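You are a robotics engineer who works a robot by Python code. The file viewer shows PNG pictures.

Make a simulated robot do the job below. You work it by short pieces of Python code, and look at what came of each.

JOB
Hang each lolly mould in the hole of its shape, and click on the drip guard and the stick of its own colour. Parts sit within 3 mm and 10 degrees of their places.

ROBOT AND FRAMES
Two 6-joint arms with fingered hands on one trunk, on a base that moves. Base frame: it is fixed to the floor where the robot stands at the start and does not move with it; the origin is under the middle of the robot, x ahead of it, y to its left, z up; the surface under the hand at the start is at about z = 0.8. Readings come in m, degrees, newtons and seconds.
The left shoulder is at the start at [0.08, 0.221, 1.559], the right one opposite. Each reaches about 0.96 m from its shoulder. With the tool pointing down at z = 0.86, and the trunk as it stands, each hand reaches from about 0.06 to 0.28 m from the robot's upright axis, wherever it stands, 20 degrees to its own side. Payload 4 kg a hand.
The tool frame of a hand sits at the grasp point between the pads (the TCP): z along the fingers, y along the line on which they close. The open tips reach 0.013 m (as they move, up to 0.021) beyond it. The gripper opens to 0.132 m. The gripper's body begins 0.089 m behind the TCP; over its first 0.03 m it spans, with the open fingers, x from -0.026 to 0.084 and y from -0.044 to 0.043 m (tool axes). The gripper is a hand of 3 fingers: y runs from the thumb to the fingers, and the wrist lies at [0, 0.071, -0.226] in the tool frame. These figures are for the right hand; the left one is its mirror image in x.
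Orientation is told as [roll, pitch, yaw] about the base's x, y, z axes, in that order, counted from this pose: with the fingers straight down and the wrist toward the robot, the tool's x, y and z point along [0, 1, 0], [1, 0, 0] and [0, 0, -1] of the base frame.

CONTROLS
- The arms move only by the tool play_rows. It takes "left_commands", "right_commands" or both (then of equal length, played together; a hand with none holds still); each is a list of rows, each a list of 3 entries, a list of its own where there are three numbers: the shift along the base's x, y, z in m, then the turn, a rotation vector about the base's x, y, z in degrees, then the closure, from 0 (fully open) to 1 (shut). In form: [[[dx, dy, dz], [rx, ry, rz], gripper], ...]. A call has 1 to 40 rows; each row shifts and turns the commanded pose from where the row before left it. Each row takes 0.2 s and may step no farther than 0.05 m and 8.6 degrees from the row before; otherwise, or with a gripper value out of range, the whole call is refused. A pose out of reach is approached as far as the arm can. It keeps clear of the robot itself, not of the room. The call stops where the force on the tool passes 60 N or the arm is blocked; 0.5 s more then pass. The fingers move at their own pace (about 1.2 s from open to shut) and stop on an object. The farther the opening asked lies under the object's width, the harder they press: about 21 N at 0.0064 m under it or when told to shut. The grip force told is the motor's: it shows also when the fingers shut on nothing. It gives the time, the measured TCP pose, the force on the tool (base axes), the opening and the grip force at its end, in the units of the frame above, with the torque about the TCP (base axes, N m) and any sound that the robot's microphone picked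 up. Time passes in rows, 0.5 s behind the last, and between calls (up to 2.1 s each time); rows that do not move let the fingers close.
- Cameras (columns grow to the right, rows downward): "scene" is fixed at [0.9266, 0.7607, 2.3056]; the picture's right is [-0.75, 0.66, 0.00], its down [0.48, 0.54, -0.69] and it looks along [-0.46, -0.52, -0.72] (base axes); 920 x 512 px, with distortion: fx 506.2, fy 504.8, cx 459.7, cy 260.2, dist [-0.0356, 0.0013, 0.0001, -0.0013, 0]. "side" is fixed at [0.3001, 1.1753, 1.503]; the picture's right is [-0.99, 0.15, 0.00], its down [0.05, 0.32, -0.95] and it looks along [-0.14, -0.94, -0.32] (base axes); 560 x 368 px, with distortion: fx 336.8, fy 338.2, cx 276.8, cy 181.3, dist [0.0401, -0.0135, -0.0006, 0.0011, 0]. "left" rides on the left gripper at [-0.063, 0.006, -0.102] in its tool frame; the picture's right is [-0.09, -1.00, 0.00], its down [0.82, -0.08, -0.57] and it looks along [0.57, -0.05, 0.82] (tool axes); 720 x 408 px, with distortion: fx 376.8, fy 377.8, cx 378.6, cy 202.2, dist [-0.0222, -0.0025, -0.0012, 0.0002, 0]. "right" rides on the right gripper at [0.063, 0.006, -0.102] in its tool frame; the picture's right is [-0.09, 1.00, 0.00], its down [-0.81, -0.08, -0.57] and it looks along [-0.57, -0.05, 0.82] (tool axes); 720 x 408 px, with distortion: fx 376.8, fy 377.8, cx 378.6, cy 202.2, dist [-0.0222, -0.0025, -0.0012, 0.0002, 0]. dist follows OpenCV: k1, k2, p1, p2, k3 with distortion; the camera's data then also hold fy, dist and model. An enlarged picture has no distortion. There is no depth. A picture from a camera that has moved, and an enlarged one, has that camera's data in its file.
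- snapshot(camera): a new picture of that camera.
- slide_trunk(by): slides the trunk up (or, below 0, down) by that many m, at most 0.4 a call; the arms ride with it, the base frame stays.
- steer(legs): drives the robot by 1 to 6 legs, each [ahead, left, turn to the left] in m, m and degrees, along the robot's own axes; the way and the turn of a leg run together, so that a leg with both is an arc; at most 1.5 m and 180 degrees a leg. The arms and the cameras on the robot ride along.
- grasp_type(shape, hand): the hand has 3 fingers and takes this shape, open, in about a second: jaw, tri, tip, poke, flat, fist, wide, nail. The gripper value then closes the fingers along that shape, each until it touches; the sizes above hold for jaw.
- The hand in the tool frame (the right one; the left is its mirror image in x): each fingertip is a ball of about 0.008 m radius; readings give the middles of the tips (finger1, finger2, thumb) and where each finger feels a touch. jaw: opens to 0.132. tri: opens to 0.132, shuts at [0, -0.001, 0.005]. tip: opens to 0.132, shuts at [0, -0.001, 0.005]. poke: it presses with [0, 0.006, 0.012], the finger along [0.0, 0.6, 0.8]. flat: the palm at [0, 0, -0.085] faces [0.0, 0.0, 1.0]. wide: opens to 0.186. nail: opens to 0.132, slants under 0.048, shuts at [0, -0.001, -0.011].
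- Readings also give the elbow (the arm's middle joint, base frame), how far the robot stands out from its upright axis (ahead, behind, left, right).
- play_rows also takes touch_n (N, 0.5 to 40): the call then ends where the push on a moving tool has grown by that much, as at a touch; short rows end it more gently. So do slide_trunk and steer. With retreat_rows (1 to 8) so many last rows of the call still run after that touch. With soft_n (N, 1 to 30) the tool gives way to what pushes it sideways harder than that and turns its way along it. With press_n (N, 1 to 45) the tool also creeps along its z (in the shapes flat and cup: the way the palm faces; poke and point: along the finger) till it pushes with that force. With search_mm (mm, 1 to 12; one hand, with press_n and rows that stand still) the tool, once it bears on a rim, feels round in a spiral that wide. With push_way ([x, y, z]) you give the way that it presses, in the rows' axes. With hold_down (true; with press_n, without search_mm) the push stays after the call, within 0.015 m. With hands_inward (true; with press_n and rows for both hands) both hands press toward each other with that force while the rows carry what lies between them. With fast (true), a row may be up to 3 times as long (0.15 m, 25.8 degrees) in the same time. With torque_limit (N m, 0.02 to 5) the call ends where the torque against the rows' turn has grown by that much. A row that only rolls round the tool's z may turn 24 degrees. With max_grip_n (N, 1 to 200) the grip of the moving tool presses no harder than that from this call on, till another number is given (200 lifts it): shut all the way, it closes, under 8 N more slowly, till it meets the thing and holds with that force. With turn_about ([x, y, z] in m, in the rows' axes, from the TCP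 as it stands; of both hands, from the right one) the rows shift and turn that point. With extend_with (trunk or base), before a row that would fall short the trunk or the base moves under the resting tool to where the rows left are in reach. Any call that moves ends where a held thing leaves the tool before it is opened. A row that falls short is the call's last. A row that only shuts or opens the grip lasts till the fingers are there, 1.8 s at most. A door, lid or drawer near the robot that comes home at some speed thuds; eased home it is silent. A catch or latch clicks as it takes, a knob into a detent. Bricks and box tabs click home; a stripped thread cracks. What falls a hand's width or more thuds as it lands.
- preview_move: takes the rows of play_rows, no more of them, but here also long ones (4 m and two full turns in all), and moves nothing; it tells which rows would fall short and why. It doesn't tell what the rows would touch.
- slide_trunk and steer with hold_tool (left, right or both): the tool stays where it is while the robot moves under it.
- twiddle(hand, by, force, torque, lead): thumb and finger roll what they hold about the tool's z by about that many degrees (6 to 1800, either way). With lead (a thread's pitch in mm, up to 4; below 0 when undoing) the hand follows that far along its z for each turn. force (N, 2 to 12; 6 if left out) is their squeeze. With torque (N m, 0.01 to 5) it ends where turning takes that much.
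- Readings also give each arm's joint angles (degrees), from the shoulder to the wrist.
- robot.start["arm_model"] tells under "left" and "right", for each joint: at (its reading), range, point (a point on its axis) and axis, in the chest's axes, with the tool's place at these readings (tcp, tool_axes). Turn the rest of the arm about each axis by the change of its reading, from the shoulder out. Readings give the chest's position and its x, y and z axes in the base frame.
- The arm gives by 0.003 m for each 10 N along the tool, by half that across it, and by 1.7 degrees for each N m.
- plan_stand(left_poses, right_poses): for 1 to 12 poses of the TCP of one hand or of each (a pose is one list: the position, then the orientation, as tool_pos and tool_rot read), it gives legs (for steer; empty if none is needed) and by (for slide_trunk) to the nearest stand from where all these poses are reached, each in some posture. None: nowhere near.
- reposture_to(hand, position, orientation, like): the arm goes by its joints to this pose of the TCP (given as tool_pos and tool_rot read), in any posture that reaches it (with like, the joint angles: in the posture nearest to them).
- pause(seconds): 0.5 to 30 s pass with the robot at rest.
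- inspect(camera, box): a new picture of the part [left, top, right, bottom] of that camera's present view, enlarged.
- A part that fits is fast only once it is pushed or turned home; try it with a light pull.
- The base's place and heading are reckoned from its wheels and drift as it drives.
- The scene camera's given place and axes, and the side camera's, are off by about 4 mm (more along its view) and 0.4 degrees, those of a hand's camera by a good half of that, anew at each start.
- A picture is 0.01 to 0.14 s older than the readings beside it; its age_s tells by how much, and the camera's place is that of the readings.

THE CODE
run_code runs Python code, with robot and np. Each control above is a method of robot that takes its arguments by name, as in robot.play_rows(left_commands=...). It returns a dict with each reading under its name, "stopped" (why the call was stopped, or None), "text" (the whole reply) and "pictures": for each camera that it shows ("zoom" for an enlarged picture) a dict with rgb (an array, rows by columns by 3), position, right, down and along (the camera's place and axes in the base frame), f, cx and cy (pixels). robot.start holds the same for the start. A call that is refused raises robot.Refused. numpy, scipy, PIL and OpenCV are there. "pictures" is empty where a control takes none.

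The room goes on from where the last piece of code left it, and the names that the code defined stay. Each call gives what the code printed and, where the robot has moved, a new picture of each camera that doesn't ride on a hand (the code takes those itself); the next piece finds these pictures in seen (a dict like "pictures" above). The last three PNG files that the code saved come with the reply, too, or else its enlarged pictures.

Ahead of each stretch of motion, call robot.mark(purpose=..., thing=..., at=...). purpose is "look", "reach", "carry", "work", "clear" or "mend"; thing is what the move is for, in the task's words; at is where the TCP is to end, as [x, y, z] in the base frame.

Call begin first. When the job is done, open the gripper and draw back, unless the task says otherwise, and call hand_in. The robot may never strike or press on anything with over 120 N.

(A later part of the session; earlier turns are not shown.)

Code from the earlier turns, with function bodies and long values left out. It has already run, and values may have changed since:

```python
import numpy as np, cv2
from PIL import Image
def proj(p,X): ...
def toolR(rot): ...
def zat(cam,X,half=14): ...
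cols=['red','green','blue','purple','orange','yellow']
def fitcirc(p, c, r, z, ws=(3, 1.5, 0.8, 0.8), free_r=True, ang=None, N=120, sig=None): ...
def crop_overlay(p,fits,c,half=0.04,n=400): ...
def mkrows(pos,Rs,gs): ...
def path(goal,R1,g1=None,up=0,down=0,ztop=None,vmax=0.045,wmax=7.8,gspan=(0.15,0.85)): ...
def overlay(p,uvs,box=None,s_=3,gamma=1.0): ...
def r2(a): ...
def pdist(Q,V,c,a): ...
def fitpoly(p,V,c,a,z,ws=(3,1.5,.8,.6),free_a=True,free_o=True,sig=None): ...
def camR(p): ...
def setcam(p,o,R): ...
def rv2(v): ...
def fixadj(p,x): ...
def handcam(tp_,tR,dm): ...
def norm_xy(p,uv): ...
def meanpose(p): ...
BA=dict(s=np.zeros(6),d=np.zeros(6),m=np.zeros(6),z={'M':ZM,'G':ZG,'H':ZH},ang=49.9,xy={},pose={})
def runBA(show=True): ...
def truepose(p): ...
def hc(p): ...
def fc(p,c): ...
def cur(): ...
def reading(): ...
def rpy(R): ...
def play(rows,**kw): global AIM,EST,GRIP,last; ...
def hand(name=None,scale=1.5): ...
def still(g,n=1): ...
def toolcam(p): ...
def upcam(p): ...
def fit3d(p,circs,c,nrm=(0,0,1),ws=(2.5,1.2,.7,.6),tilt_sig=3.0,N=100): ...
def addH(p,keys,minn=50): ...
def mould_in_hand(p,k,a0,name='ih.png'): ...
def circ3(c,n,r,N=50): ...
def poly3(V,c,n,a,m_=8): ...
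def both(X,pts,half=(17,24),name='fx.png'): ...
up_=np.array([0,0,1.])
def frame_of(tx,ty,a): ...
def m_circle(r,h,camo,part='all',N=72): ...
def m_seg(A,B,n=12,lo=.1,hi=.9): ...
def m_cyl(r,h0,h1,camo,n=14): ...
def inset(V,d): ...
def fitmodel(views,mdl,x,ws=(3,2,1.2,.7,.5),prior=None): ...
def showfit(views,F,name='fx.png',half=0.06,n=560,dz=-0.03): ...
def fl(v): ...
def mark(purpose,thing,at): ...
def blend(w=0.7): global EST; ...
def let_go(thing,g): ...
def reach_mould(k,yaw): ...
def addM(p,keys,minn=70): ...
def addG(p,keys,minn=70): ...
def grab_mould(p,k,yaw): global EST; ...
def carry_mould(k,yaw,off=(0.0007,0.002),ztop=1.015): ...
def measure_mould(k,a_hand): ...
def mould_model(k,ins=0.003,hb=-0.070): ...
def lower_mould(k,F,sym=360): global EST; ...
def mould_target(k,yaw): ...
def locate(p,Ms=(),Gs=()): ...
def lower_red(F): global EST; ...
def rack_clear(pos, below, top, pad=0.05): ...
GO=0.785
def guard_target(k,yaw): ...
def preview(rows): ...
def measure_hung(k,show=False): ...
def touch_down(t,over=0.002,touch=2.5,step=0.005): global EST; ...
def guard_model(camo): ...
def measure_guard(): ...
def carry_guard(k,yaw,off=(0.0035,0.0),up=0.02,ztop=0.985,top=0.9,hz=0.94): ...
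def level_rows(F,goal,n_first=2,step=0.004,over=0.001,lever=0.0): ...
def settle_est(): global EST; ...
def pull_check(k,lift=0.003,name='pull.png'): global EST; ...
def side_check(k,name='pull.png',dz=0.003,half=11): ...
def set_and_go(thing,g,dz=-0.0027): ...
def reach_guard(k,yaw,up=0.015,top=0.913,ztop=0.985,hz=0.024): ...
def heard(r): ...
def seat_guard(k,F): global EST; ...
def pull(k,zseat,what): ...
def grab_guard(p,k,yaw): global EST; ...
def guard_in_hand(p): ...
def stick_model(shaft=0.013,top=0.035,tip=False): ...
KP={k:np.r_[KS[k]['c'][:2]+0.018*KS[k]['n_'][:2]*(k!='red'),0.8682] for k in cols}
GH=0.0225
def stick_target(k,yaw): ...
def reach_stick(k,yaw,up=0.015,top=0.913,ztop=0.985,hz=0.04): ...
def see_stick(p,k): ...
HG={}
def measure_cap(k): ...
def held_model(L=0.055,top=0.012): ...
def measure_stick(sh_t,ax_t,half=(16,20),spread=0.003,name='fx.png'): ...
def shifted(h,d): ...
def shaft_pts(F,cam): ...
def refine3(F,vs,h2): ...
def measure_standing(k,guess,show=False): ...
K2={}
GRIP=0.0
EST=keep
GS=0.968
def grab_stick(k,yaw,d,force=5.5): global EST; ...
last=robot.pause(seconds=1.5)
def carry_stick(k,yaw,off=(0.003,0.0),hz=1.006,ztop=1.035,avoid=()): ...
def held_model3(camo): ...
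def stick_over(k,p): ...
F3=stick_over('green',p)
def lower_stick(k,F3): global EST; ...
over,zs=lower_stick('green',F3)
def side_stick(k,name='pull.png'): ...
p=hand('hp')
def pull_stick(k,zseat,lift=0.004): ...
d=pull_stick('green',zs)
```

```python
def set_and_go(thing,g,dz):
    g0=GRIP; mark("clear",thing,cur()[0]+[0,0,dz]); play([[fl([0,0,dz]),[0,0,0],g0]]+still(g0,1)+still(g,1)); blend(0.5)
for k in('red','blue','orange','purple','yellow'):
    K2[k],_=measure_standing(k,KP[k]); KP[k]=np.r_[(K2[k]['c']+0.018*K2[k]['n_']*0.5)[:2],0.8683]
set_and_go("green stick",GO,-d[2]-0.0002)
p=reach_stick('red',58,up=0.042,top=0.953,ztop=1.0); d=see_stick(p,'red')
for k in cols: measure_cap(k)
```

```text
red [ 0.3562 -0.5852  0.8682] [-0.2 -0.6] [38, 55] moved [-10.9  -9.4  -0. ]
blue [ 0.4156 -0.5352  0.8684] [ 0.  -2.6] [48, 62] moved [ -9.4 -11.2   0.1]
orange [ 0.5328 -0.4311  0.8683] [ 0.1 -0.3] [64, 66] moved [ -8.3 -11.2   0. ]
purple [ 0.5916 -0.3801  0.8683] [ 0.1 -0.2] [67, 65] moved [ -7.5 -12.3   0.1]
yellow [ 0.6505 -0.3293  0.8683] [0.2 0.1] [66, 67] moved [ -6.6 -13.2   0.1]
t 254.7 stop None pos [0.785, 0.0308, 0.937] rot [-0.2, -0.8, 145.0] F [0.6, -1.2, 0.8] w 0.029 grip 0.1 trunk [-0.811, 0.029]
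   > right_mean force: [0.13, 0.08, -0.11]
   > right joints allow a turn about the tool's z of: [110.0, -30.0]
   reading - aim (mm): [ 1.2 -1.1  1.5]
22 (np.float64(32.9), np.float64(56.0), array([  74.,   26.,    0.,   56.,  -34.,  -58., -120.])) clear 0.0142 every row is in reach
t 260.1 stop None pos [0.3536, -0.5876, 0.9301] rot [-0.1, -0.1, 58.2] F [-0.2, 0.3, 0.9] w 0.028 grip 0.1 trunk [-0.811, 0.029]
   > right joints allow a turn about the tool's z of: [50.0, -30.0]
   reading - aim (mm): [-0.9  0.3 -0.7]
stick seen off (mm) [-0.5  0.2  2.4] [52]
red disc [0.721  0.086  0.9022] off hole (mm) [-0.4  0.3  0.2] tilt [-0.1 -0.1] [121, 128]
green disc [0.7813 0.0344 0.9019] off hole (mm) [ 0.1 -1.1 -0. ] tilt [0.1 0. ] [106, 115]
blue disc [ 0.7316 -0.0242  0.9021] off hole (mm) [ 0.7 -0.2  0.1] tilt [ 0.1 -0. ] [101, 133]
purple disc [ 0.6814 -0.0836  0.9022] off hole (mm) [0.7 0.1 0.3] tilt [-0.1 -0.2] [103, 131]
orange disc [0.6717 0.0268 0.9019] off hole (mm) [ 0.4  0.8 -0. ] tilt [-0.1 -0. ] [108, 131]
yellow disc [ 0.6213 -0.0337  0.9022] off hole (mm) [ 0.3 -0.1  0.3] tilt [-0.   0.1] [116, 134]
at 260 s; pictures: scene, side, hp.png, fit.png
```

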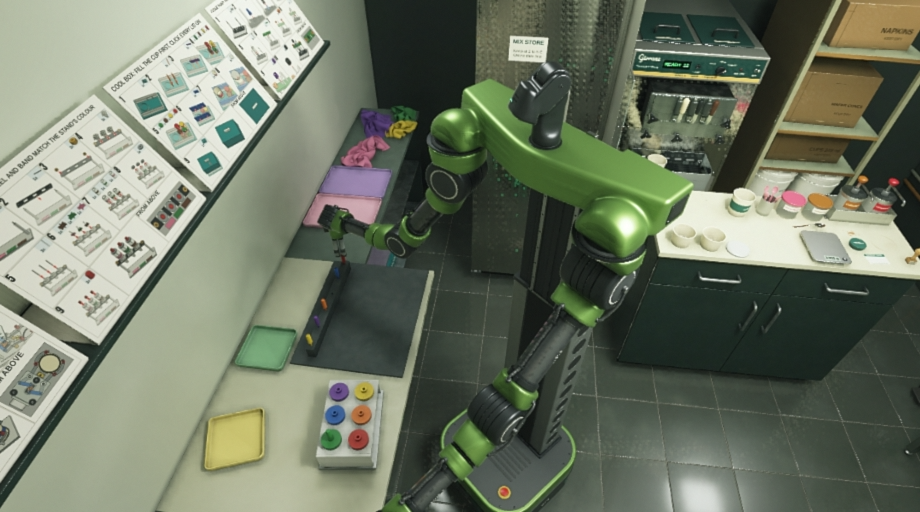

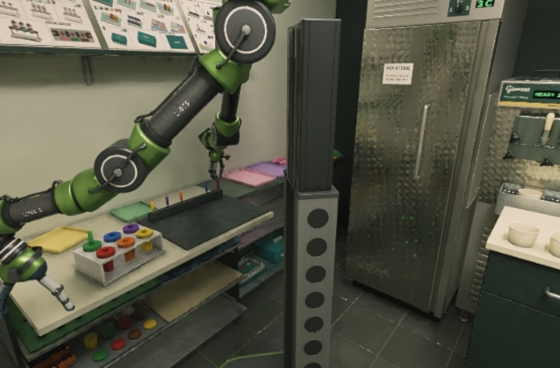

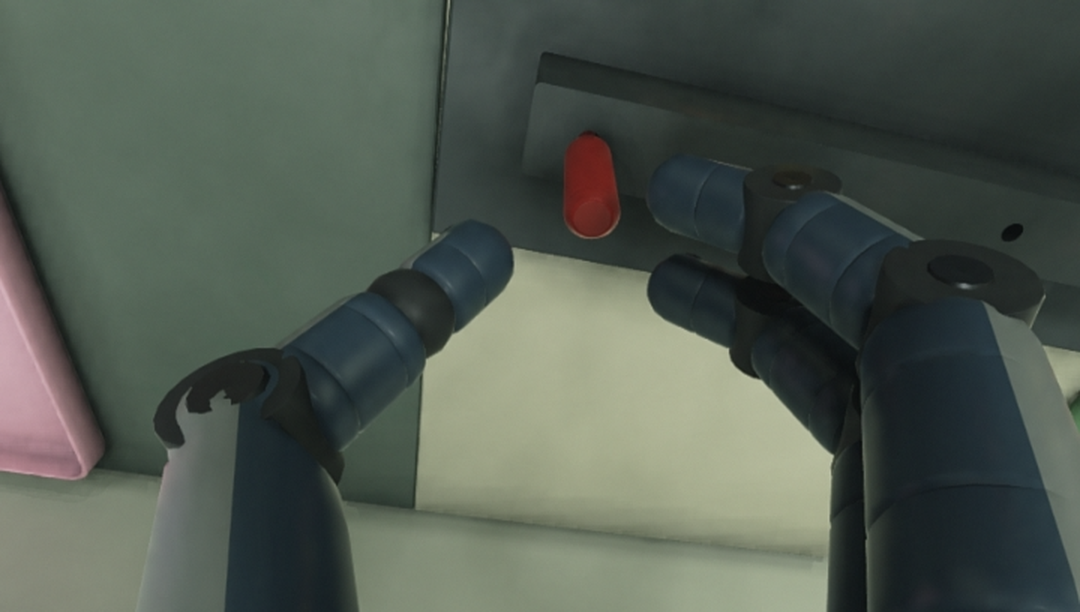

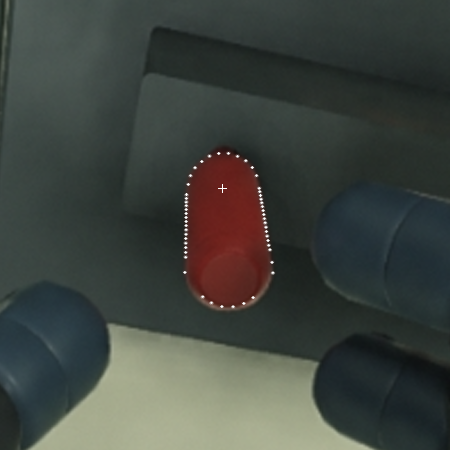

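```python
def grab_stick(k,yaw,d,force=5.5):
    global EST
    EST=(cur()[0]-0.7*np.r_[d[:2],0],cur()[1])
    pos,Rs,gs=path(stick_target(k,yaw),toolR([0,0,yaw]),down=0.028)
    play(mkrows(pos,Rs,gs)+still(GRIP,1)+still(GS,5),max_grip_n=force); blend(); print(last['right_fingertips'])
    assert all(t is not None for t in last['right_touch']) and last['right_finger_force']>3 and 0.006<last['right_width']<0.011
INHOLDER=['red','blue','orange','purple','yellow']; DONE=['green']
def others(k): return [KP[q] for q in INHOLDER if q!=k]+[HG[q] for q in DONE]
grab_stick('red',58,d)
carry_stick('red',150,avoid=others('red'))
p=hand('hp'); F3=stick_over('red',p)
```

```text
t 263.0 stop None pos [0.3552, -0.5873, 0.8906] rot [-0.1, 0.0, 57.9] F [-0.7, 0.8, 0.6] w 0.0072 grip 5.7 trunk [-0.811, 0.029]
   > right_mean force: [0.08, -0.06, 0.01]
   > right_touch: [[0.0065, 0.0074, 0.0038], [-0.0067, 0.0065, 0.0047], [-0.0008, -0.0034, 0.0025]]
   > right joints allow a turn about the tool's z of: [30.0, -30.0]
   reading - aim (mm): [ 0.7  0.6 -0.2]
[[0.0123, 0.0096, 0.0051], [-0.0112, 0.0114, 0.0045], [0.0002, -0.0096, 0.0027]]
26 (np.float64(30.8), np.float64(46.4), array([ -18.,    9.,    0.,   94.,  -30.,  -75., -131.])) clear 0.0169 nearest standing stick 0.028 every row is in reach
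t 268.9 stop None pos [0.724, 0.0864, 1.0074] rot [-0.2, 0.2, 150.0] F [-0.1, 0.3, -0.1] w 0.0071 grip 5.3 trunk [-0.811, 0.029]
   > right_touch: [[0.0052, 0.0051, 0.0036], [-0.0069, 0.0069, 0.0051], [-0.0016, -0.0033, 0.0033]]
   > right joints allow a turn about the tool's z of: [70.0, -30.0]
   reading - aim (mm): [0.4 1.9 1.4]
[[0.0116, 0.0083, 0.0037], [-0.0112, 0.0114, 0.0045], [0.0002, -0.0096, 0.0027]]
hand camera shift (mm) [0.1 2.  0. ] 104
shoulder [0.7217 0.0882 0.9857] tip - hole (mm) [ 3.2  0.7 14.1] tilt [-2.39  1.51] [64, 53, 60]
shoulder [0.7217 0.0882 0.9857] tip - hole (mm) [ 3.2  0.7 14.1] tilt [-2.39  1.51] [64, 53, 60]
shoulder [0.7217 0.0882 0.9857] tip - hole (mm) [ 3.2  0.7 14.1] tilt [-2.39  1.53] [64, 53, 60]
at 269 s; pictures: scene, side, hp.png, fx.png
```

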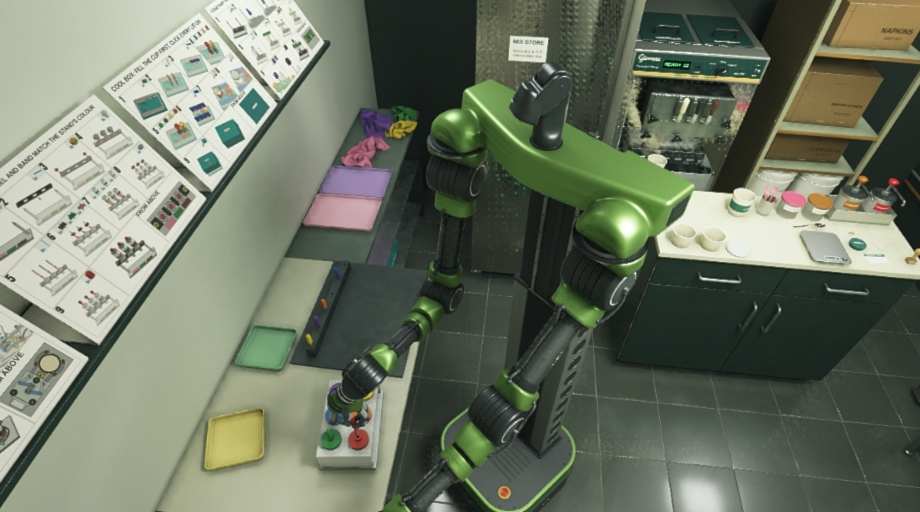

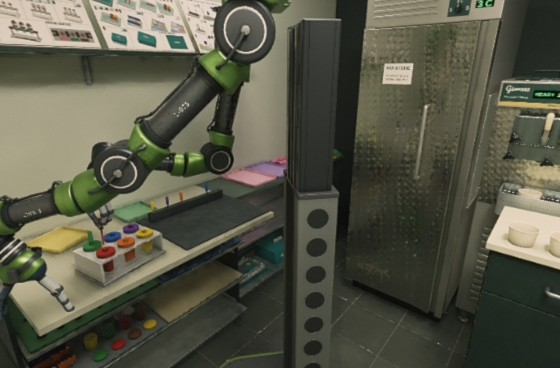

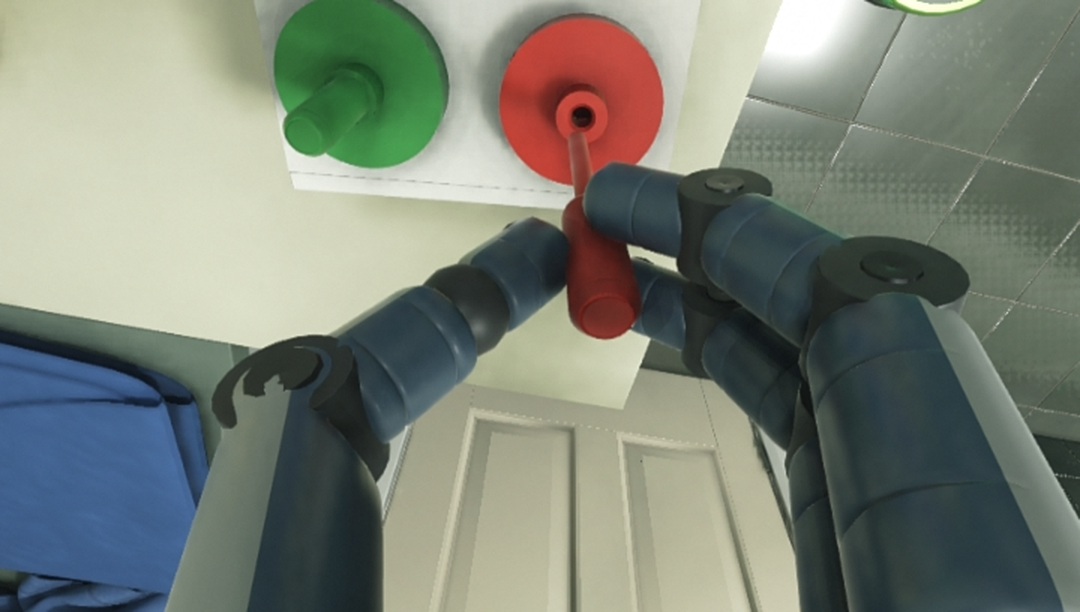

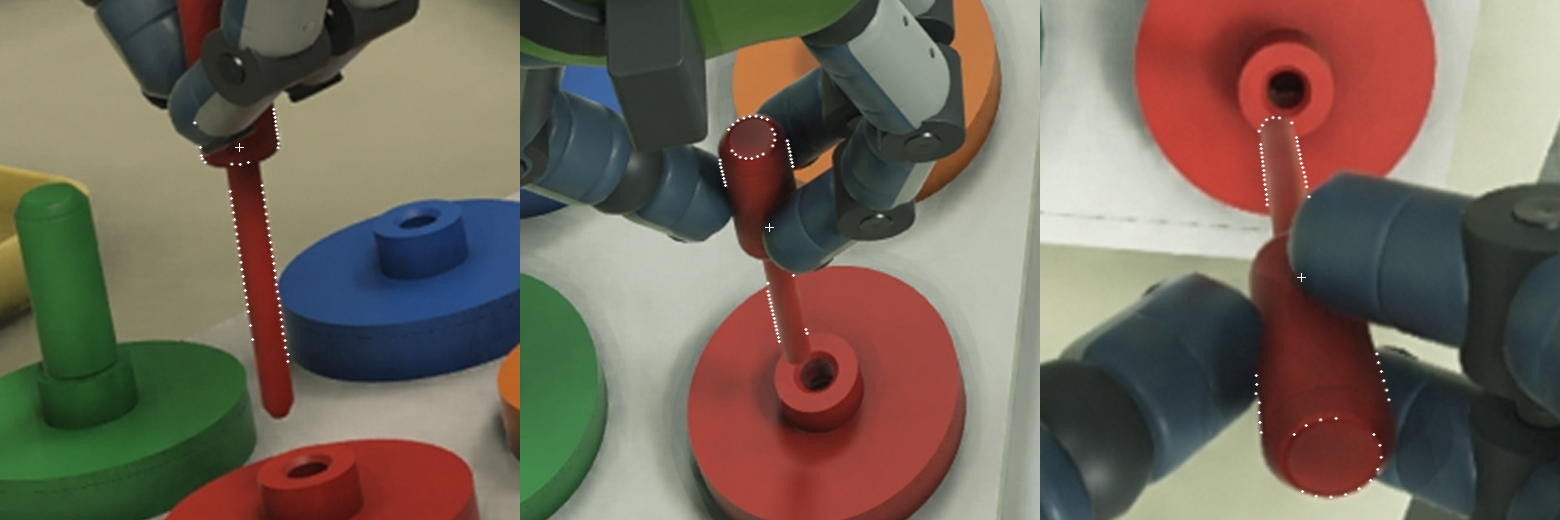

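```python
def seat_stick(k,F3):
    global EST
    over,zs=lower_stick(k,F3); H_=heard(last); assert over<0.005,'stopped early'
    if not H_:
        mark("work","press the "+k+" stick home",[*cur()[0][:2],zs]); dz=zs-0.003-cur()[0][2]
        play([[fl([0,0,dz/3]),[0,0,0],GS]]*3,touch_n=12); H_=heard(last)
        EST=AIM if last['stopped'] is None else (reading()[0]-[0,0,last['right_contact_force'][2]*0.0003],AIM[1])
    print('HEARD',H_); assert H_
    return zs
zs=seat_stick('red',F3); d=pull_stick('red',zs)
```

```text
shift (mm) [  0.1  -2.8 -73.7] level [ 1.5   2.39 -0.  ]
t 272.4 stop None pos [0.7249, 0.0828, 0.9344] rot [-0.3, -2.9, 149.9] F [0.4, 0.9, 3.5] w 0.0075 grip 4.9 trunk [-0.811, 0.029]
   > right_touch: [[0.0062, 0.0064, 0.004], [-0.0065, 0.0074, 0.005], [-0.0009, -0.003, 0.0029]]
   > right joints allow a turn about the tool's z of: [100.0, -30.0]
   > heard: snap
   reading - aim (mm): [1.1 0.5 1.7]
over the seat (mm) 1.7
HEARD ['heard: snap']
t 273.2 stop None pos [0.7222, 0.083, 0.9355] rot [-0.1, -3.0, 149.8] F [0.6, 0.0, 0.5] w 0.0072 grip 5.8 trunk [-0.811, 0.029]
   > right_mean force: [-0.05, 0.03, -0.45]
   > right_touch: [[0.0057, 0.0062, 0.0039], [-0.0066, 0.0075, 0.0049], [-0.0014, -0.0034, 0.0041]]
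   > right joints allow a turn about the tool's z of: [90.0, -30.0]
   reading - aim (mm): [-2.   0.6 -1.2]
mould and guard moved by (mm) [-0.6 -1.   1.5] tilt [-1.8 -1.8] [100, 73]
at 273 s; pictures: scene, side, pull.png
```

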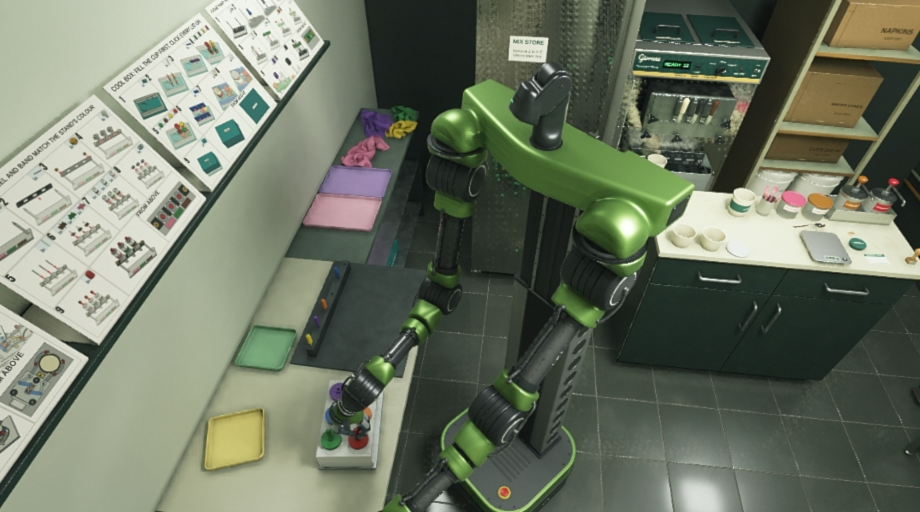

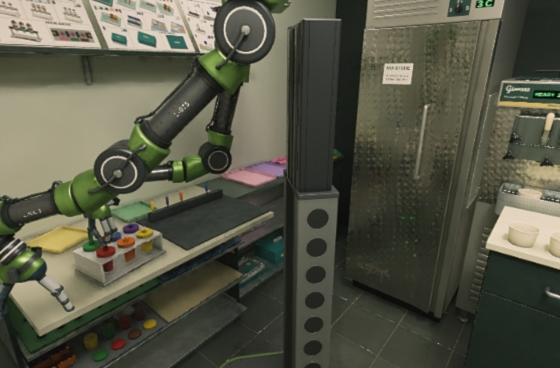

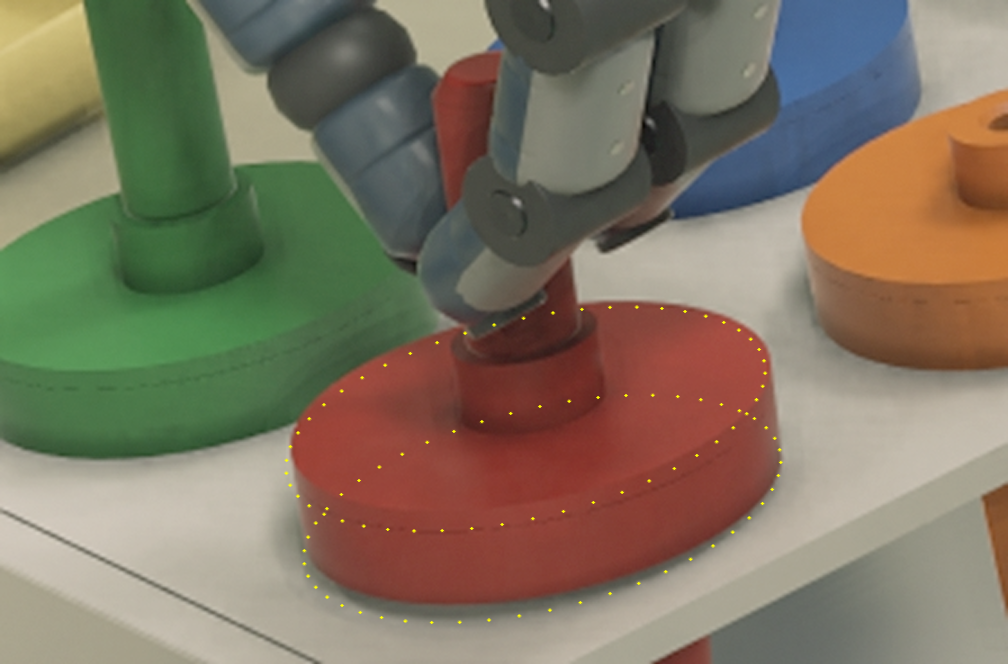

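```python
def set_and_go(thing,g,d):
    g0=GRIP; v=np.array([-0.7*d[0],-0.7*d[1],-d[2]-0.0004]); mark("clear",thing,cur()[0]+v); play([[fl(v),[0,0,0],g0]]+still(g0,1)+still(g,1)); blend(0.5)
def next_stick(prev,dprev,k,yaw,yaw2):
    set_and_go(prev+" stick",GO,dprev); INHOLDER.remove(prev); DONE.append(prev)
    p=reach_stick(k,yaw,up=0.042,top=0.953,ztop=1.0); d=see_stick(p,k)
    for q in (prev,k): measure_cap(q)
    assert np.linalg.norm(d[:2])<0.004
    grab_stick(k,yaw,d)
    carry_stick(k,yaw2,avoid=others(k))
    p=hand('hp'); return stick_over(k,p)
F3=next_stick('red',d,'blue',68,145)
```

```text
t 274.9 stop None pos [0.7233, 0.0826, 0.9341] rot [-0.1, -3.0, 149.8] F [0.6, -0.4, -0.1] w 0.0289 grip 0.1 trunk [-0.811, 0.029]
   > right_mean force: [0.12, -0.01, -0.03]
   > right joints allow a turn about the tool's z of: [100.0, -30.0]
   reading - aim (mm): [-0.7 -0.7 -0.3]
21 (np.float64(34.9), np.float64(67.0), array([  67.,   19.,    0.,   67.,  -32.,  -60., -125.])) clear 0.0135 every row is in reach
t 280.0 stop None pos [0.4137, -0.5383, 0.9311] rot [0.1, 0.1, 68.3] F [-0.4, -0.1, 0.5] w 0.029 grip 0.0 trunk [-0.811, 0.029]
   > right joints allow a turn about the tool's z of: [90.0, -30.0]
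   reading - aim (mm): [-0.8  0.1  0.3]
stick seen off (mm) [-0.8  0.   4. ] [54]
red disc [0.721  0.0853 0.9022] off hole (mm) [-0.5 -0.4  0.3] tilt [-0.1 -0. ] [115, 116]
blue disc [ 0.7316 -0.0242  0.9021] off hole (mm) [ 0.6 -0.2  0.1] tilt [-0.  -0.1] [88, 133]
t 283.1 stop None pos [0.4135, -0.5381, 0.8925] rot [0.2, 0.0, 68.4] F [-0.8, 0.8, -1.1] w 0.007 grip 4.3 trunk [-0.811, 0.029]
   > right_mean force: [-0.08, -0.06, -0.01]
   > right_touch: [[0.0044, 0.0051, 0.0049], [-0.0062, 0.007, 0.0051], [-0.0007, -0.0047, 0.003]]
   > right joints allow a turn about the tool's z of: [60.0, -30.0]
   reading - aim (mm): [-1.   0.3  1.7]
[[0.0123, 0.0089, 0.0046], [-0.0127, 0.011, 0.0052], [0.0001, -0.012, 0.0031]]
22 (np.float64(31.5), np.float64(59.3), array([  -4.,    8.,    0.,   95.,  -25.,  -72., -140.])) clear 0.0175 nearest standing stick 0.044 every row is in reach
t 288.7 stop None pos [0.7345, -0.0268, 1.0065] rot [-0.3, 0.2, 144.7] F [-0.1, 0.6, 0.0] w 0.0058 grip 5.7 trunk [-0.811, 0.029]
   > right_touch: [[0.0061, 0.0051, 0.0045], [-0.0071, 0.0076, 0.0047], [-0.0011, -0.0038, 0.003]]
   > right joints allow a turn about the tool's z of: [80.0, -20.0]
   reading - aim (mm): [ 0.5 -0.8  0.5]
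[[0.012, 0.0086, 0.0047], [-0.0118, 0.01, 0.0047], [-0.0003, -0.0107, 0.0027]]
hand camera shift (mm) [ 0.  -0.2  0. ] 102
shoulder [ 0.7324 -0.0251  0.9836] tip - hole (mm) [ 2.5 -2.7 12.1] tilt [-1.55  1.79] [72, 56, 35]
shoulder [ 0.7324 -0.0251  0.9836] tip - hole (mm) [ 2.5 -2.7 12.1] tilt [-1.55  1.79] [72, 56, 35]
shoulder [ 0.7324 -0.0251  0.9836] tip - hole (mm) [ 2.5 -2.7 12.1] tilt [-1.55  1.79] [72, 56, 35]
at 289 s; pictures: scene, side, fit.png, hp.png, fx.png
```

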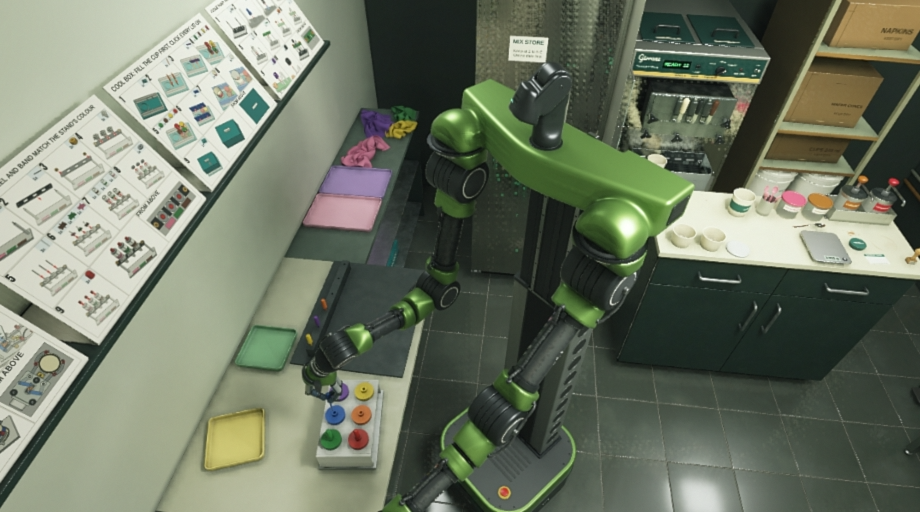

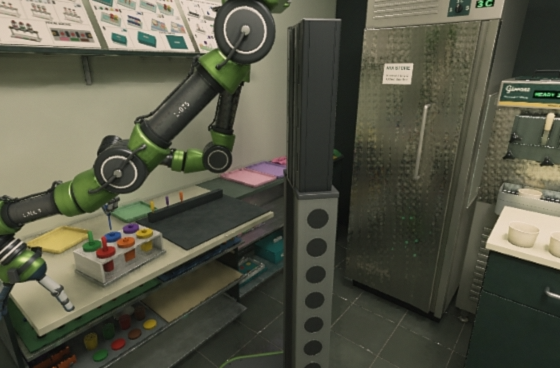

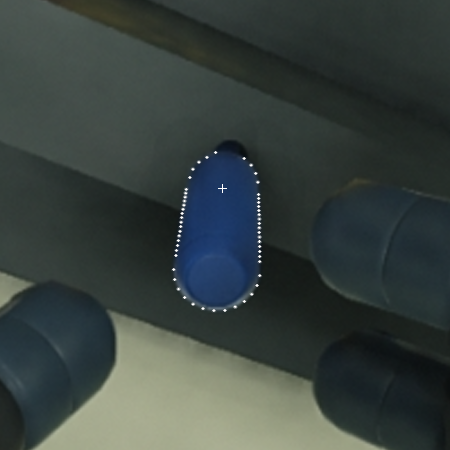

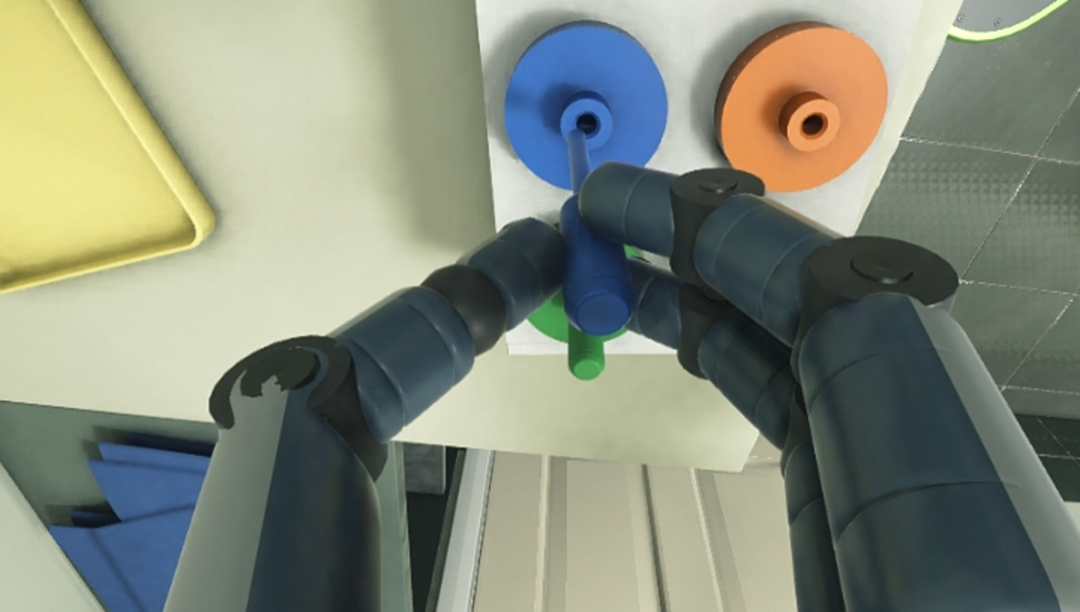

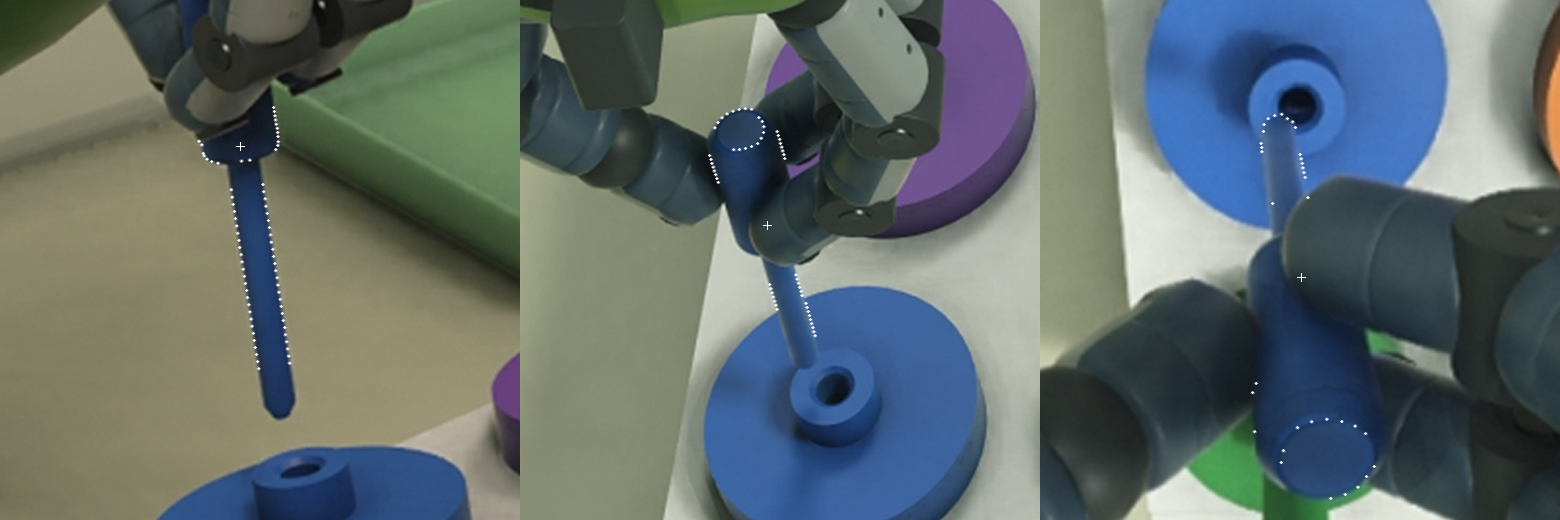

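```python
zs=seat_stick('blue',F3); d=pull_stick('blue',zs,0.0045); print(last['right_fingertips'])
```

```text
shift (mm) [ -0.3   0.1 -71.6] level [ 1.79  1.55 -0.  ]
t 292.2 stop None pos [0.7332, -0.0265, 0.9352] rot [-0.6, -2.4, 144.8] F [-0.5, -0.6, 1.6] w 0.0059 grip 5.7 trunk [-0.811, 0.029]
   > right_touch: [[0.0057, 0.0044, 0.0044], [-0.007, 0.0063, 0.0048], [-0.0009, -0.0037, 0.0045]]
   > right joints allow a turn about the tool's z of: [100.0, -20.0]
   > heard: snap
   reading - aim (mm): [-0.7 -0.4  0.7]
over the seat (mm) 0.7
HEARD ['heard: snap']
t 293.0 stop None pos [0.7331, -0.026, 0.937] rot [-0.6, -2.5, 144.8] F [-0.5, 0.1, 0.5] w 0.0058 grip 5.4 trunk [-0.811, 0.029]
   > right_mean force: [-0.34, -0.09, -0.78]
   > right_touch: [[0.0059, 0.0045, 0.005], [-0.0068, 0.0059, 0.0039], [-0.0013, -0.005, 0.0045]]
   > right joints allow a turn about the tool's z of: [100.0, -20.0]
   reading - aim (mm): [-0.6  0.2 -2. ]
mould and guard moved by (mm) [-0.7  0.6  1.4] tilt [ 0.8 -1.2] [80, 83]
[[0.012, 0.0086, 0.0047], [-0.0118, 0.01, 0.0047], [-0.0003, -0.0107, 0.0027]]
at 293 s; pictures: scene, side, pull.png
```

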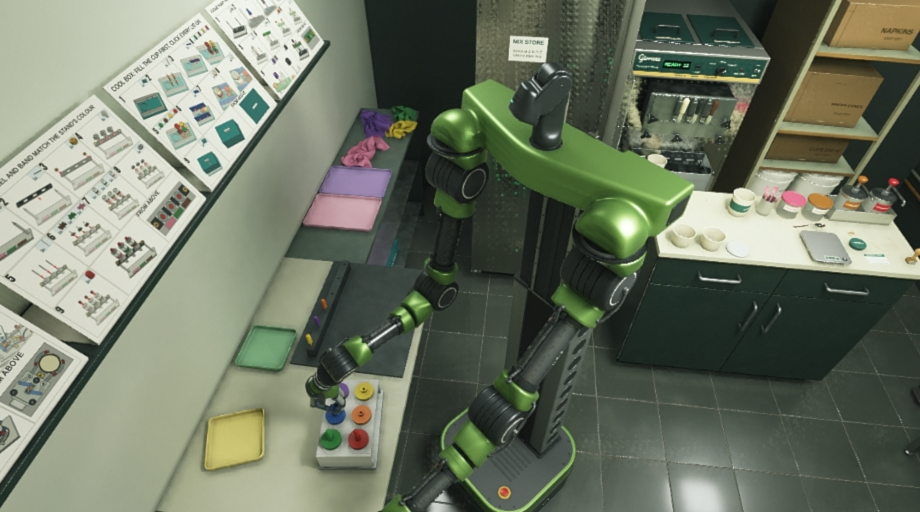

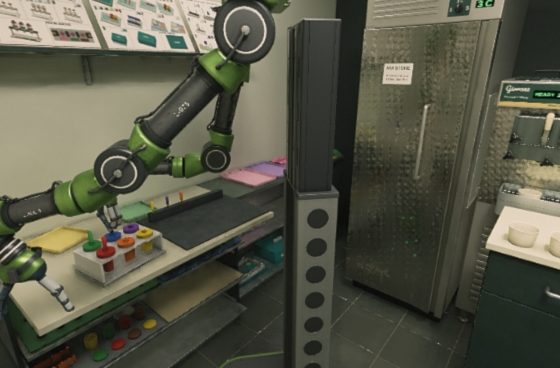

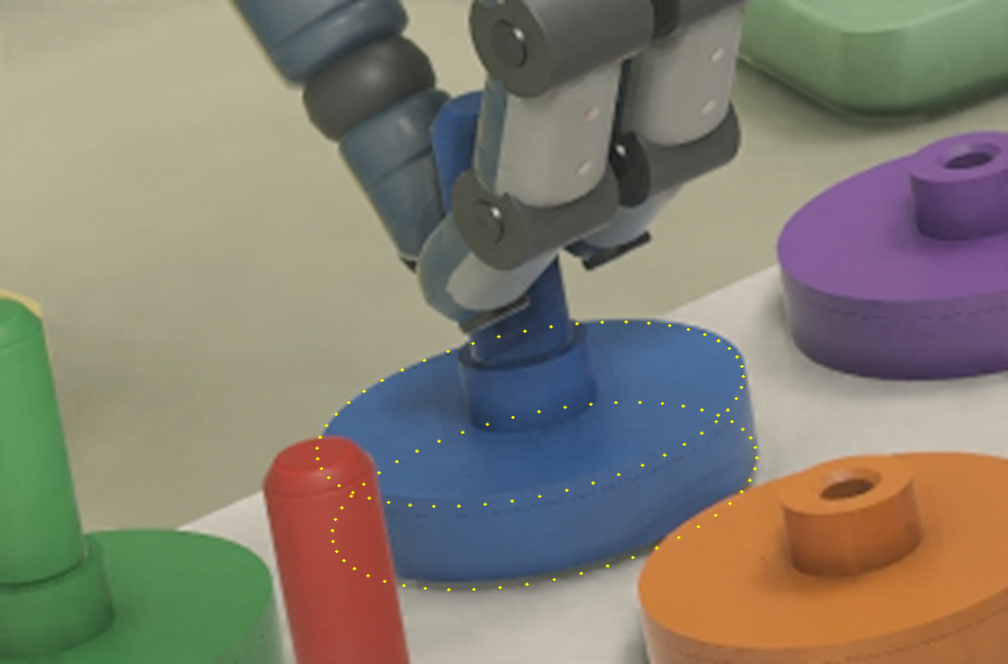

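```python
F3=next_stick('blue',d,'orange',85,148)
```

```text
t 294.5 stop None pos [0.7338, -0.0264, 0.9367] rot [-0.6, -2.5, 144.8] F [0.3, 0.0, 0.3] w 0.0287 grip 0.1 trunk [-0.811, 0.029]
   > right_mean force: [0.05, 0.04, -0.16]
   > right joints allow a turn about the tool's z of: [100.0, -20.0]
   reading - aim (mm): [-0.2  0.2  0.1]
16 (np.float64(32.7), np.float64(77.3), array([  50.,   12.,    0.,   77.,  -31.,  -62., -127.])) clear 0.0153 every row is in reach
t 298.6 stop None pos [0.531, -0.4339, 0.9307] rot [-0.1, 0.3, 85.2] F [0.3, 0.1, -1.1] w 0.0293 grip 0.0 trunk [-0.811, 0.029]
   > right joints allow a turn about the tool's z of: [310.0, -30.0]
   reading - aim (mm): [-1.5  0.2 -0.1]
stick seen off (mm) [-0.3 -0.6  3.5] [56]
blue disc [ 0.7312 -0.0241  0.902 ] off hole (mm) [ 0.3 -0.   0.1] tilt [-0.  -0.1] [83, 111]
orange disc [0.6717 0.0268 0.9019] off hole (mm) [ 0.4  0.8 -0. ] tilt [-0.1 -0. ] [109, 131]
t 301.8 stop None pos [0.5339, -0.4354, 0.8906] rot [0.0, 0.2, 85.2] F [0.4, -0.1, -0.3] w 0.0065 grip 5.4 trunk [-0.811, 0.029]
   > right_mean force: [0.0, 0.08, -0.1]
   > right_touch: [[0.0065, 0.0066, 0.005], [-0.0072, 0.0058, 0.005], [-0.0005, -0.0038, 0.0026]]
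   > right joints allow a turn about the tool's z of: [110.0, -30.0]
   reading - aim (mm): [ 1.4 -1.3 -0.2]
[[0.0115, 0.0101, 0.0044], [-0.012, 0.0092, 0.0042], [0.0005, -0.0111, 0.0032]]
19 (np.float64(33.1), np.float64(69.7), array([ -12.,   -1.,    0.,  105.,  -27.,  -75., -136.])) clear 0.0181 nearest standing stick 0.04 every row is in reach
t 306.6 stop None pos [0.6751, 0.0253, 1.0054] rot [-0.1, -0.2, 147.9] F [0.9, 0.3, -0.5] w 0.0064 grip 5.9 trunk [-0.811, 0.029]
   > right_touch: [[0.0061, 0.006, 0.006], [-0.0063, 0.0055, 0.0044], [0.0001, -0.0042, 0.0042]]
   > right joints allow a turn about the tool's z of: [60.0, -30.0]
   reading - aim (mm): [ 0.9  0.1 -0.6]
[[0.0115, 0.0101, 0.0044], [-0.012, 0.0092, 0.0042], [0.0005, -0.0111, 0.0032]]
hand camera shift (mm) [-0.3  0.6  0. ] 104
shoulder [0.6722 0.0262 0.9849] tip - hole (mm) [ 2.  -2.5 13.5] tilt [-1.47  1.77] [60, 47, 37]
shoulder [0.6722 0.0263 0.9843] tip - hole (mm) [ 1.8 -2.7 12.9] tilt [-1.25  2.13] [68, 37, 39]
shoulder [0.6722 0.0262 0.9849] tip - hole (mm) [ 2.1 -2.5 13.5] tilt [-1.48  1.79] [61, 47, 35]
at 307 s; pictures: scene, side, fit.png, hp.png, fx.png
```

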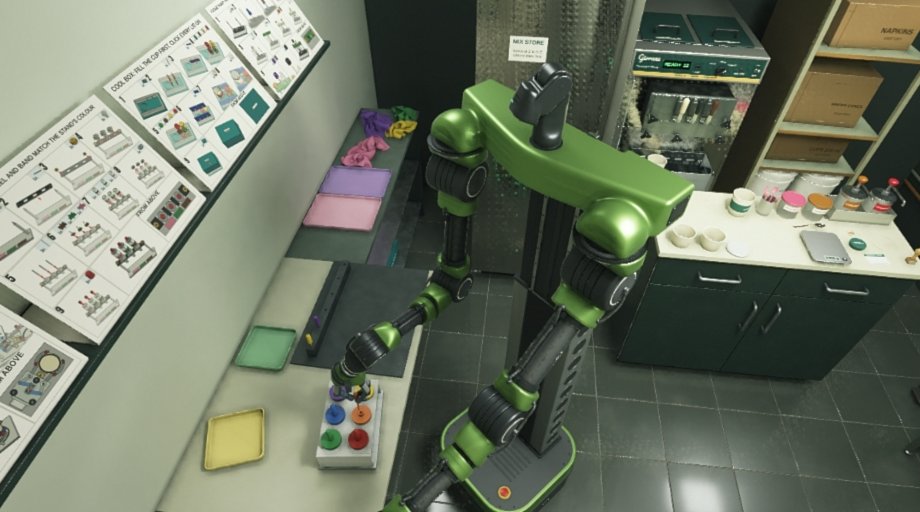

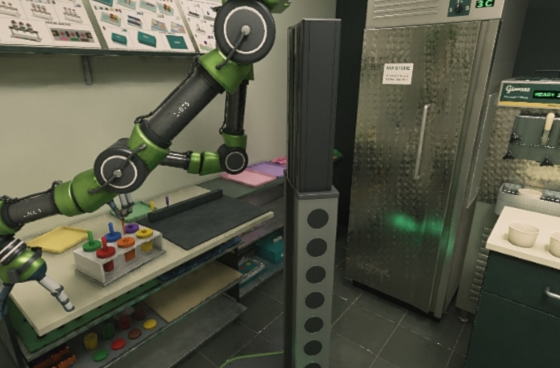

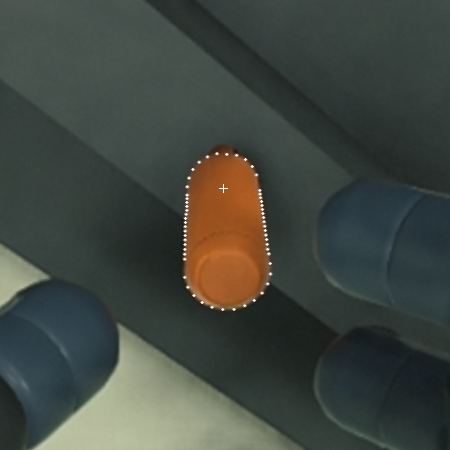

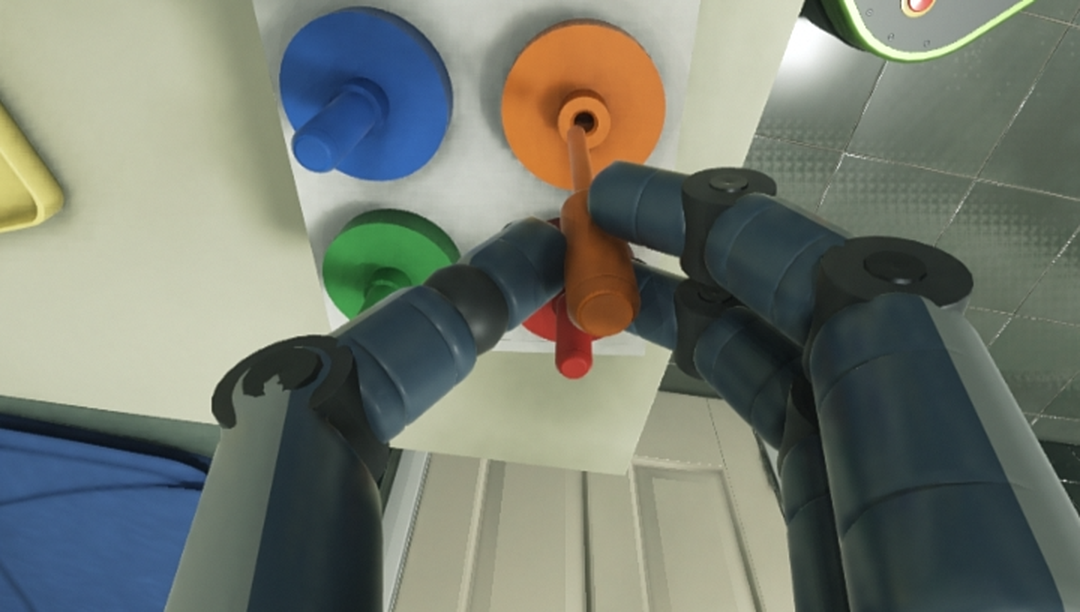

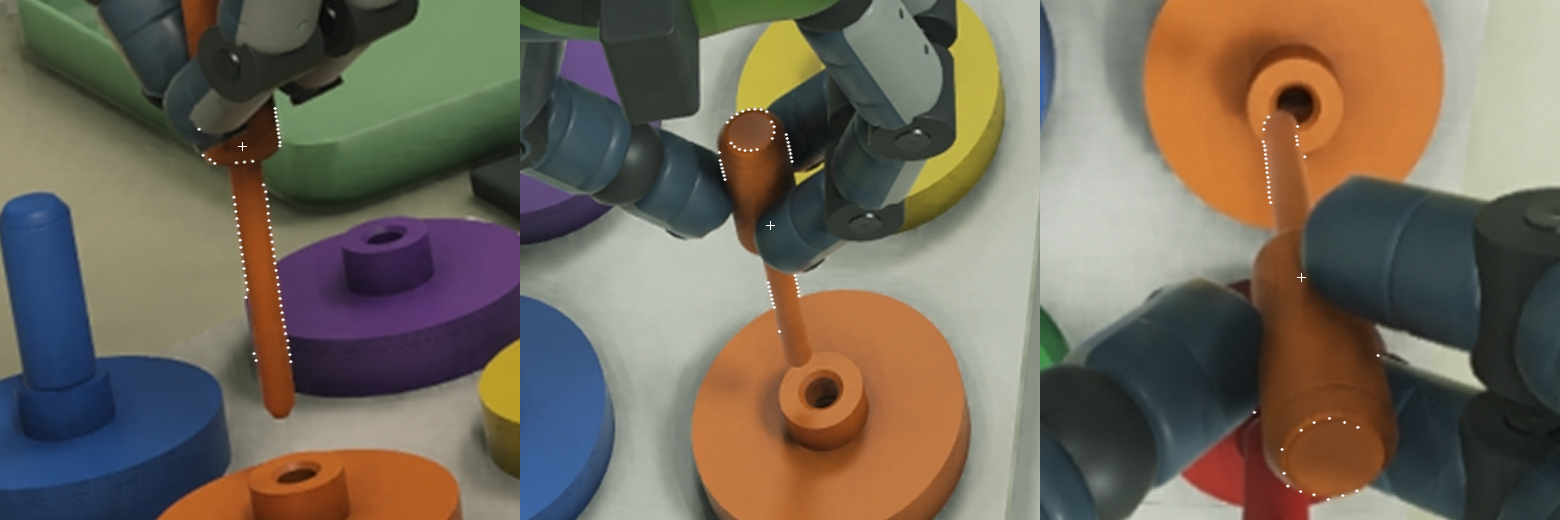

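```python
zs=seat_stick('orange',F3); d=pull_stick('orange',zs,0.005)
```

```text
shift (mm) [  0.   -0.  -73.1] level [ 1.77  1.47 -0.  ]
t 310.2 stop None pos [0.6746, 0.027, 0.9333] rot [-0.8, -2.1, 147.7] F [1.2, -0.3, 4.1] w 0.0065 grip 5.6 trunk [-0.811, 0.029]
   > right_touch: [[0.0069, 0.0058, 0.005], [-0.0053, 0.006, 0.0046], [0.0012, -0.0043, 0.004]]
   > right joints allow a turn about the tool's z of: [80.0, -30.0]
   > heard: snap
   reading - aim (mm): [0.1 1.8 0.6]
over the seat (mm) 0.6
HEARD ['heard: snap']
t 311.2 stop None pos [0.6734, 0.0252, 0.9378] rot [-0.8, -2.1, 147.7] F [0.3, -0.1, -0.4] w 0.0063 grip 3.9 trunk [-0.811, 0.029]
   > right_mean force: [0.58, -0.46, -0.78]
   > right_touch: [[0.0059, 0.0069, 0.0054], [-0.0047, 0.0056, 0.0055], [0.0017, -0.0037, 0.0042]]
   > right joints allow a turn about the tool's z of: [80.0, -30.0]
   reading - aim (mm): [-1.1 -0.5  0.1]
mould and guard moved by (mm) [-1.2 -0.2  2.7] tilt [-1.1  0.1] [103, 86]
at 311 s; pictures: scene, side, pull.png
```

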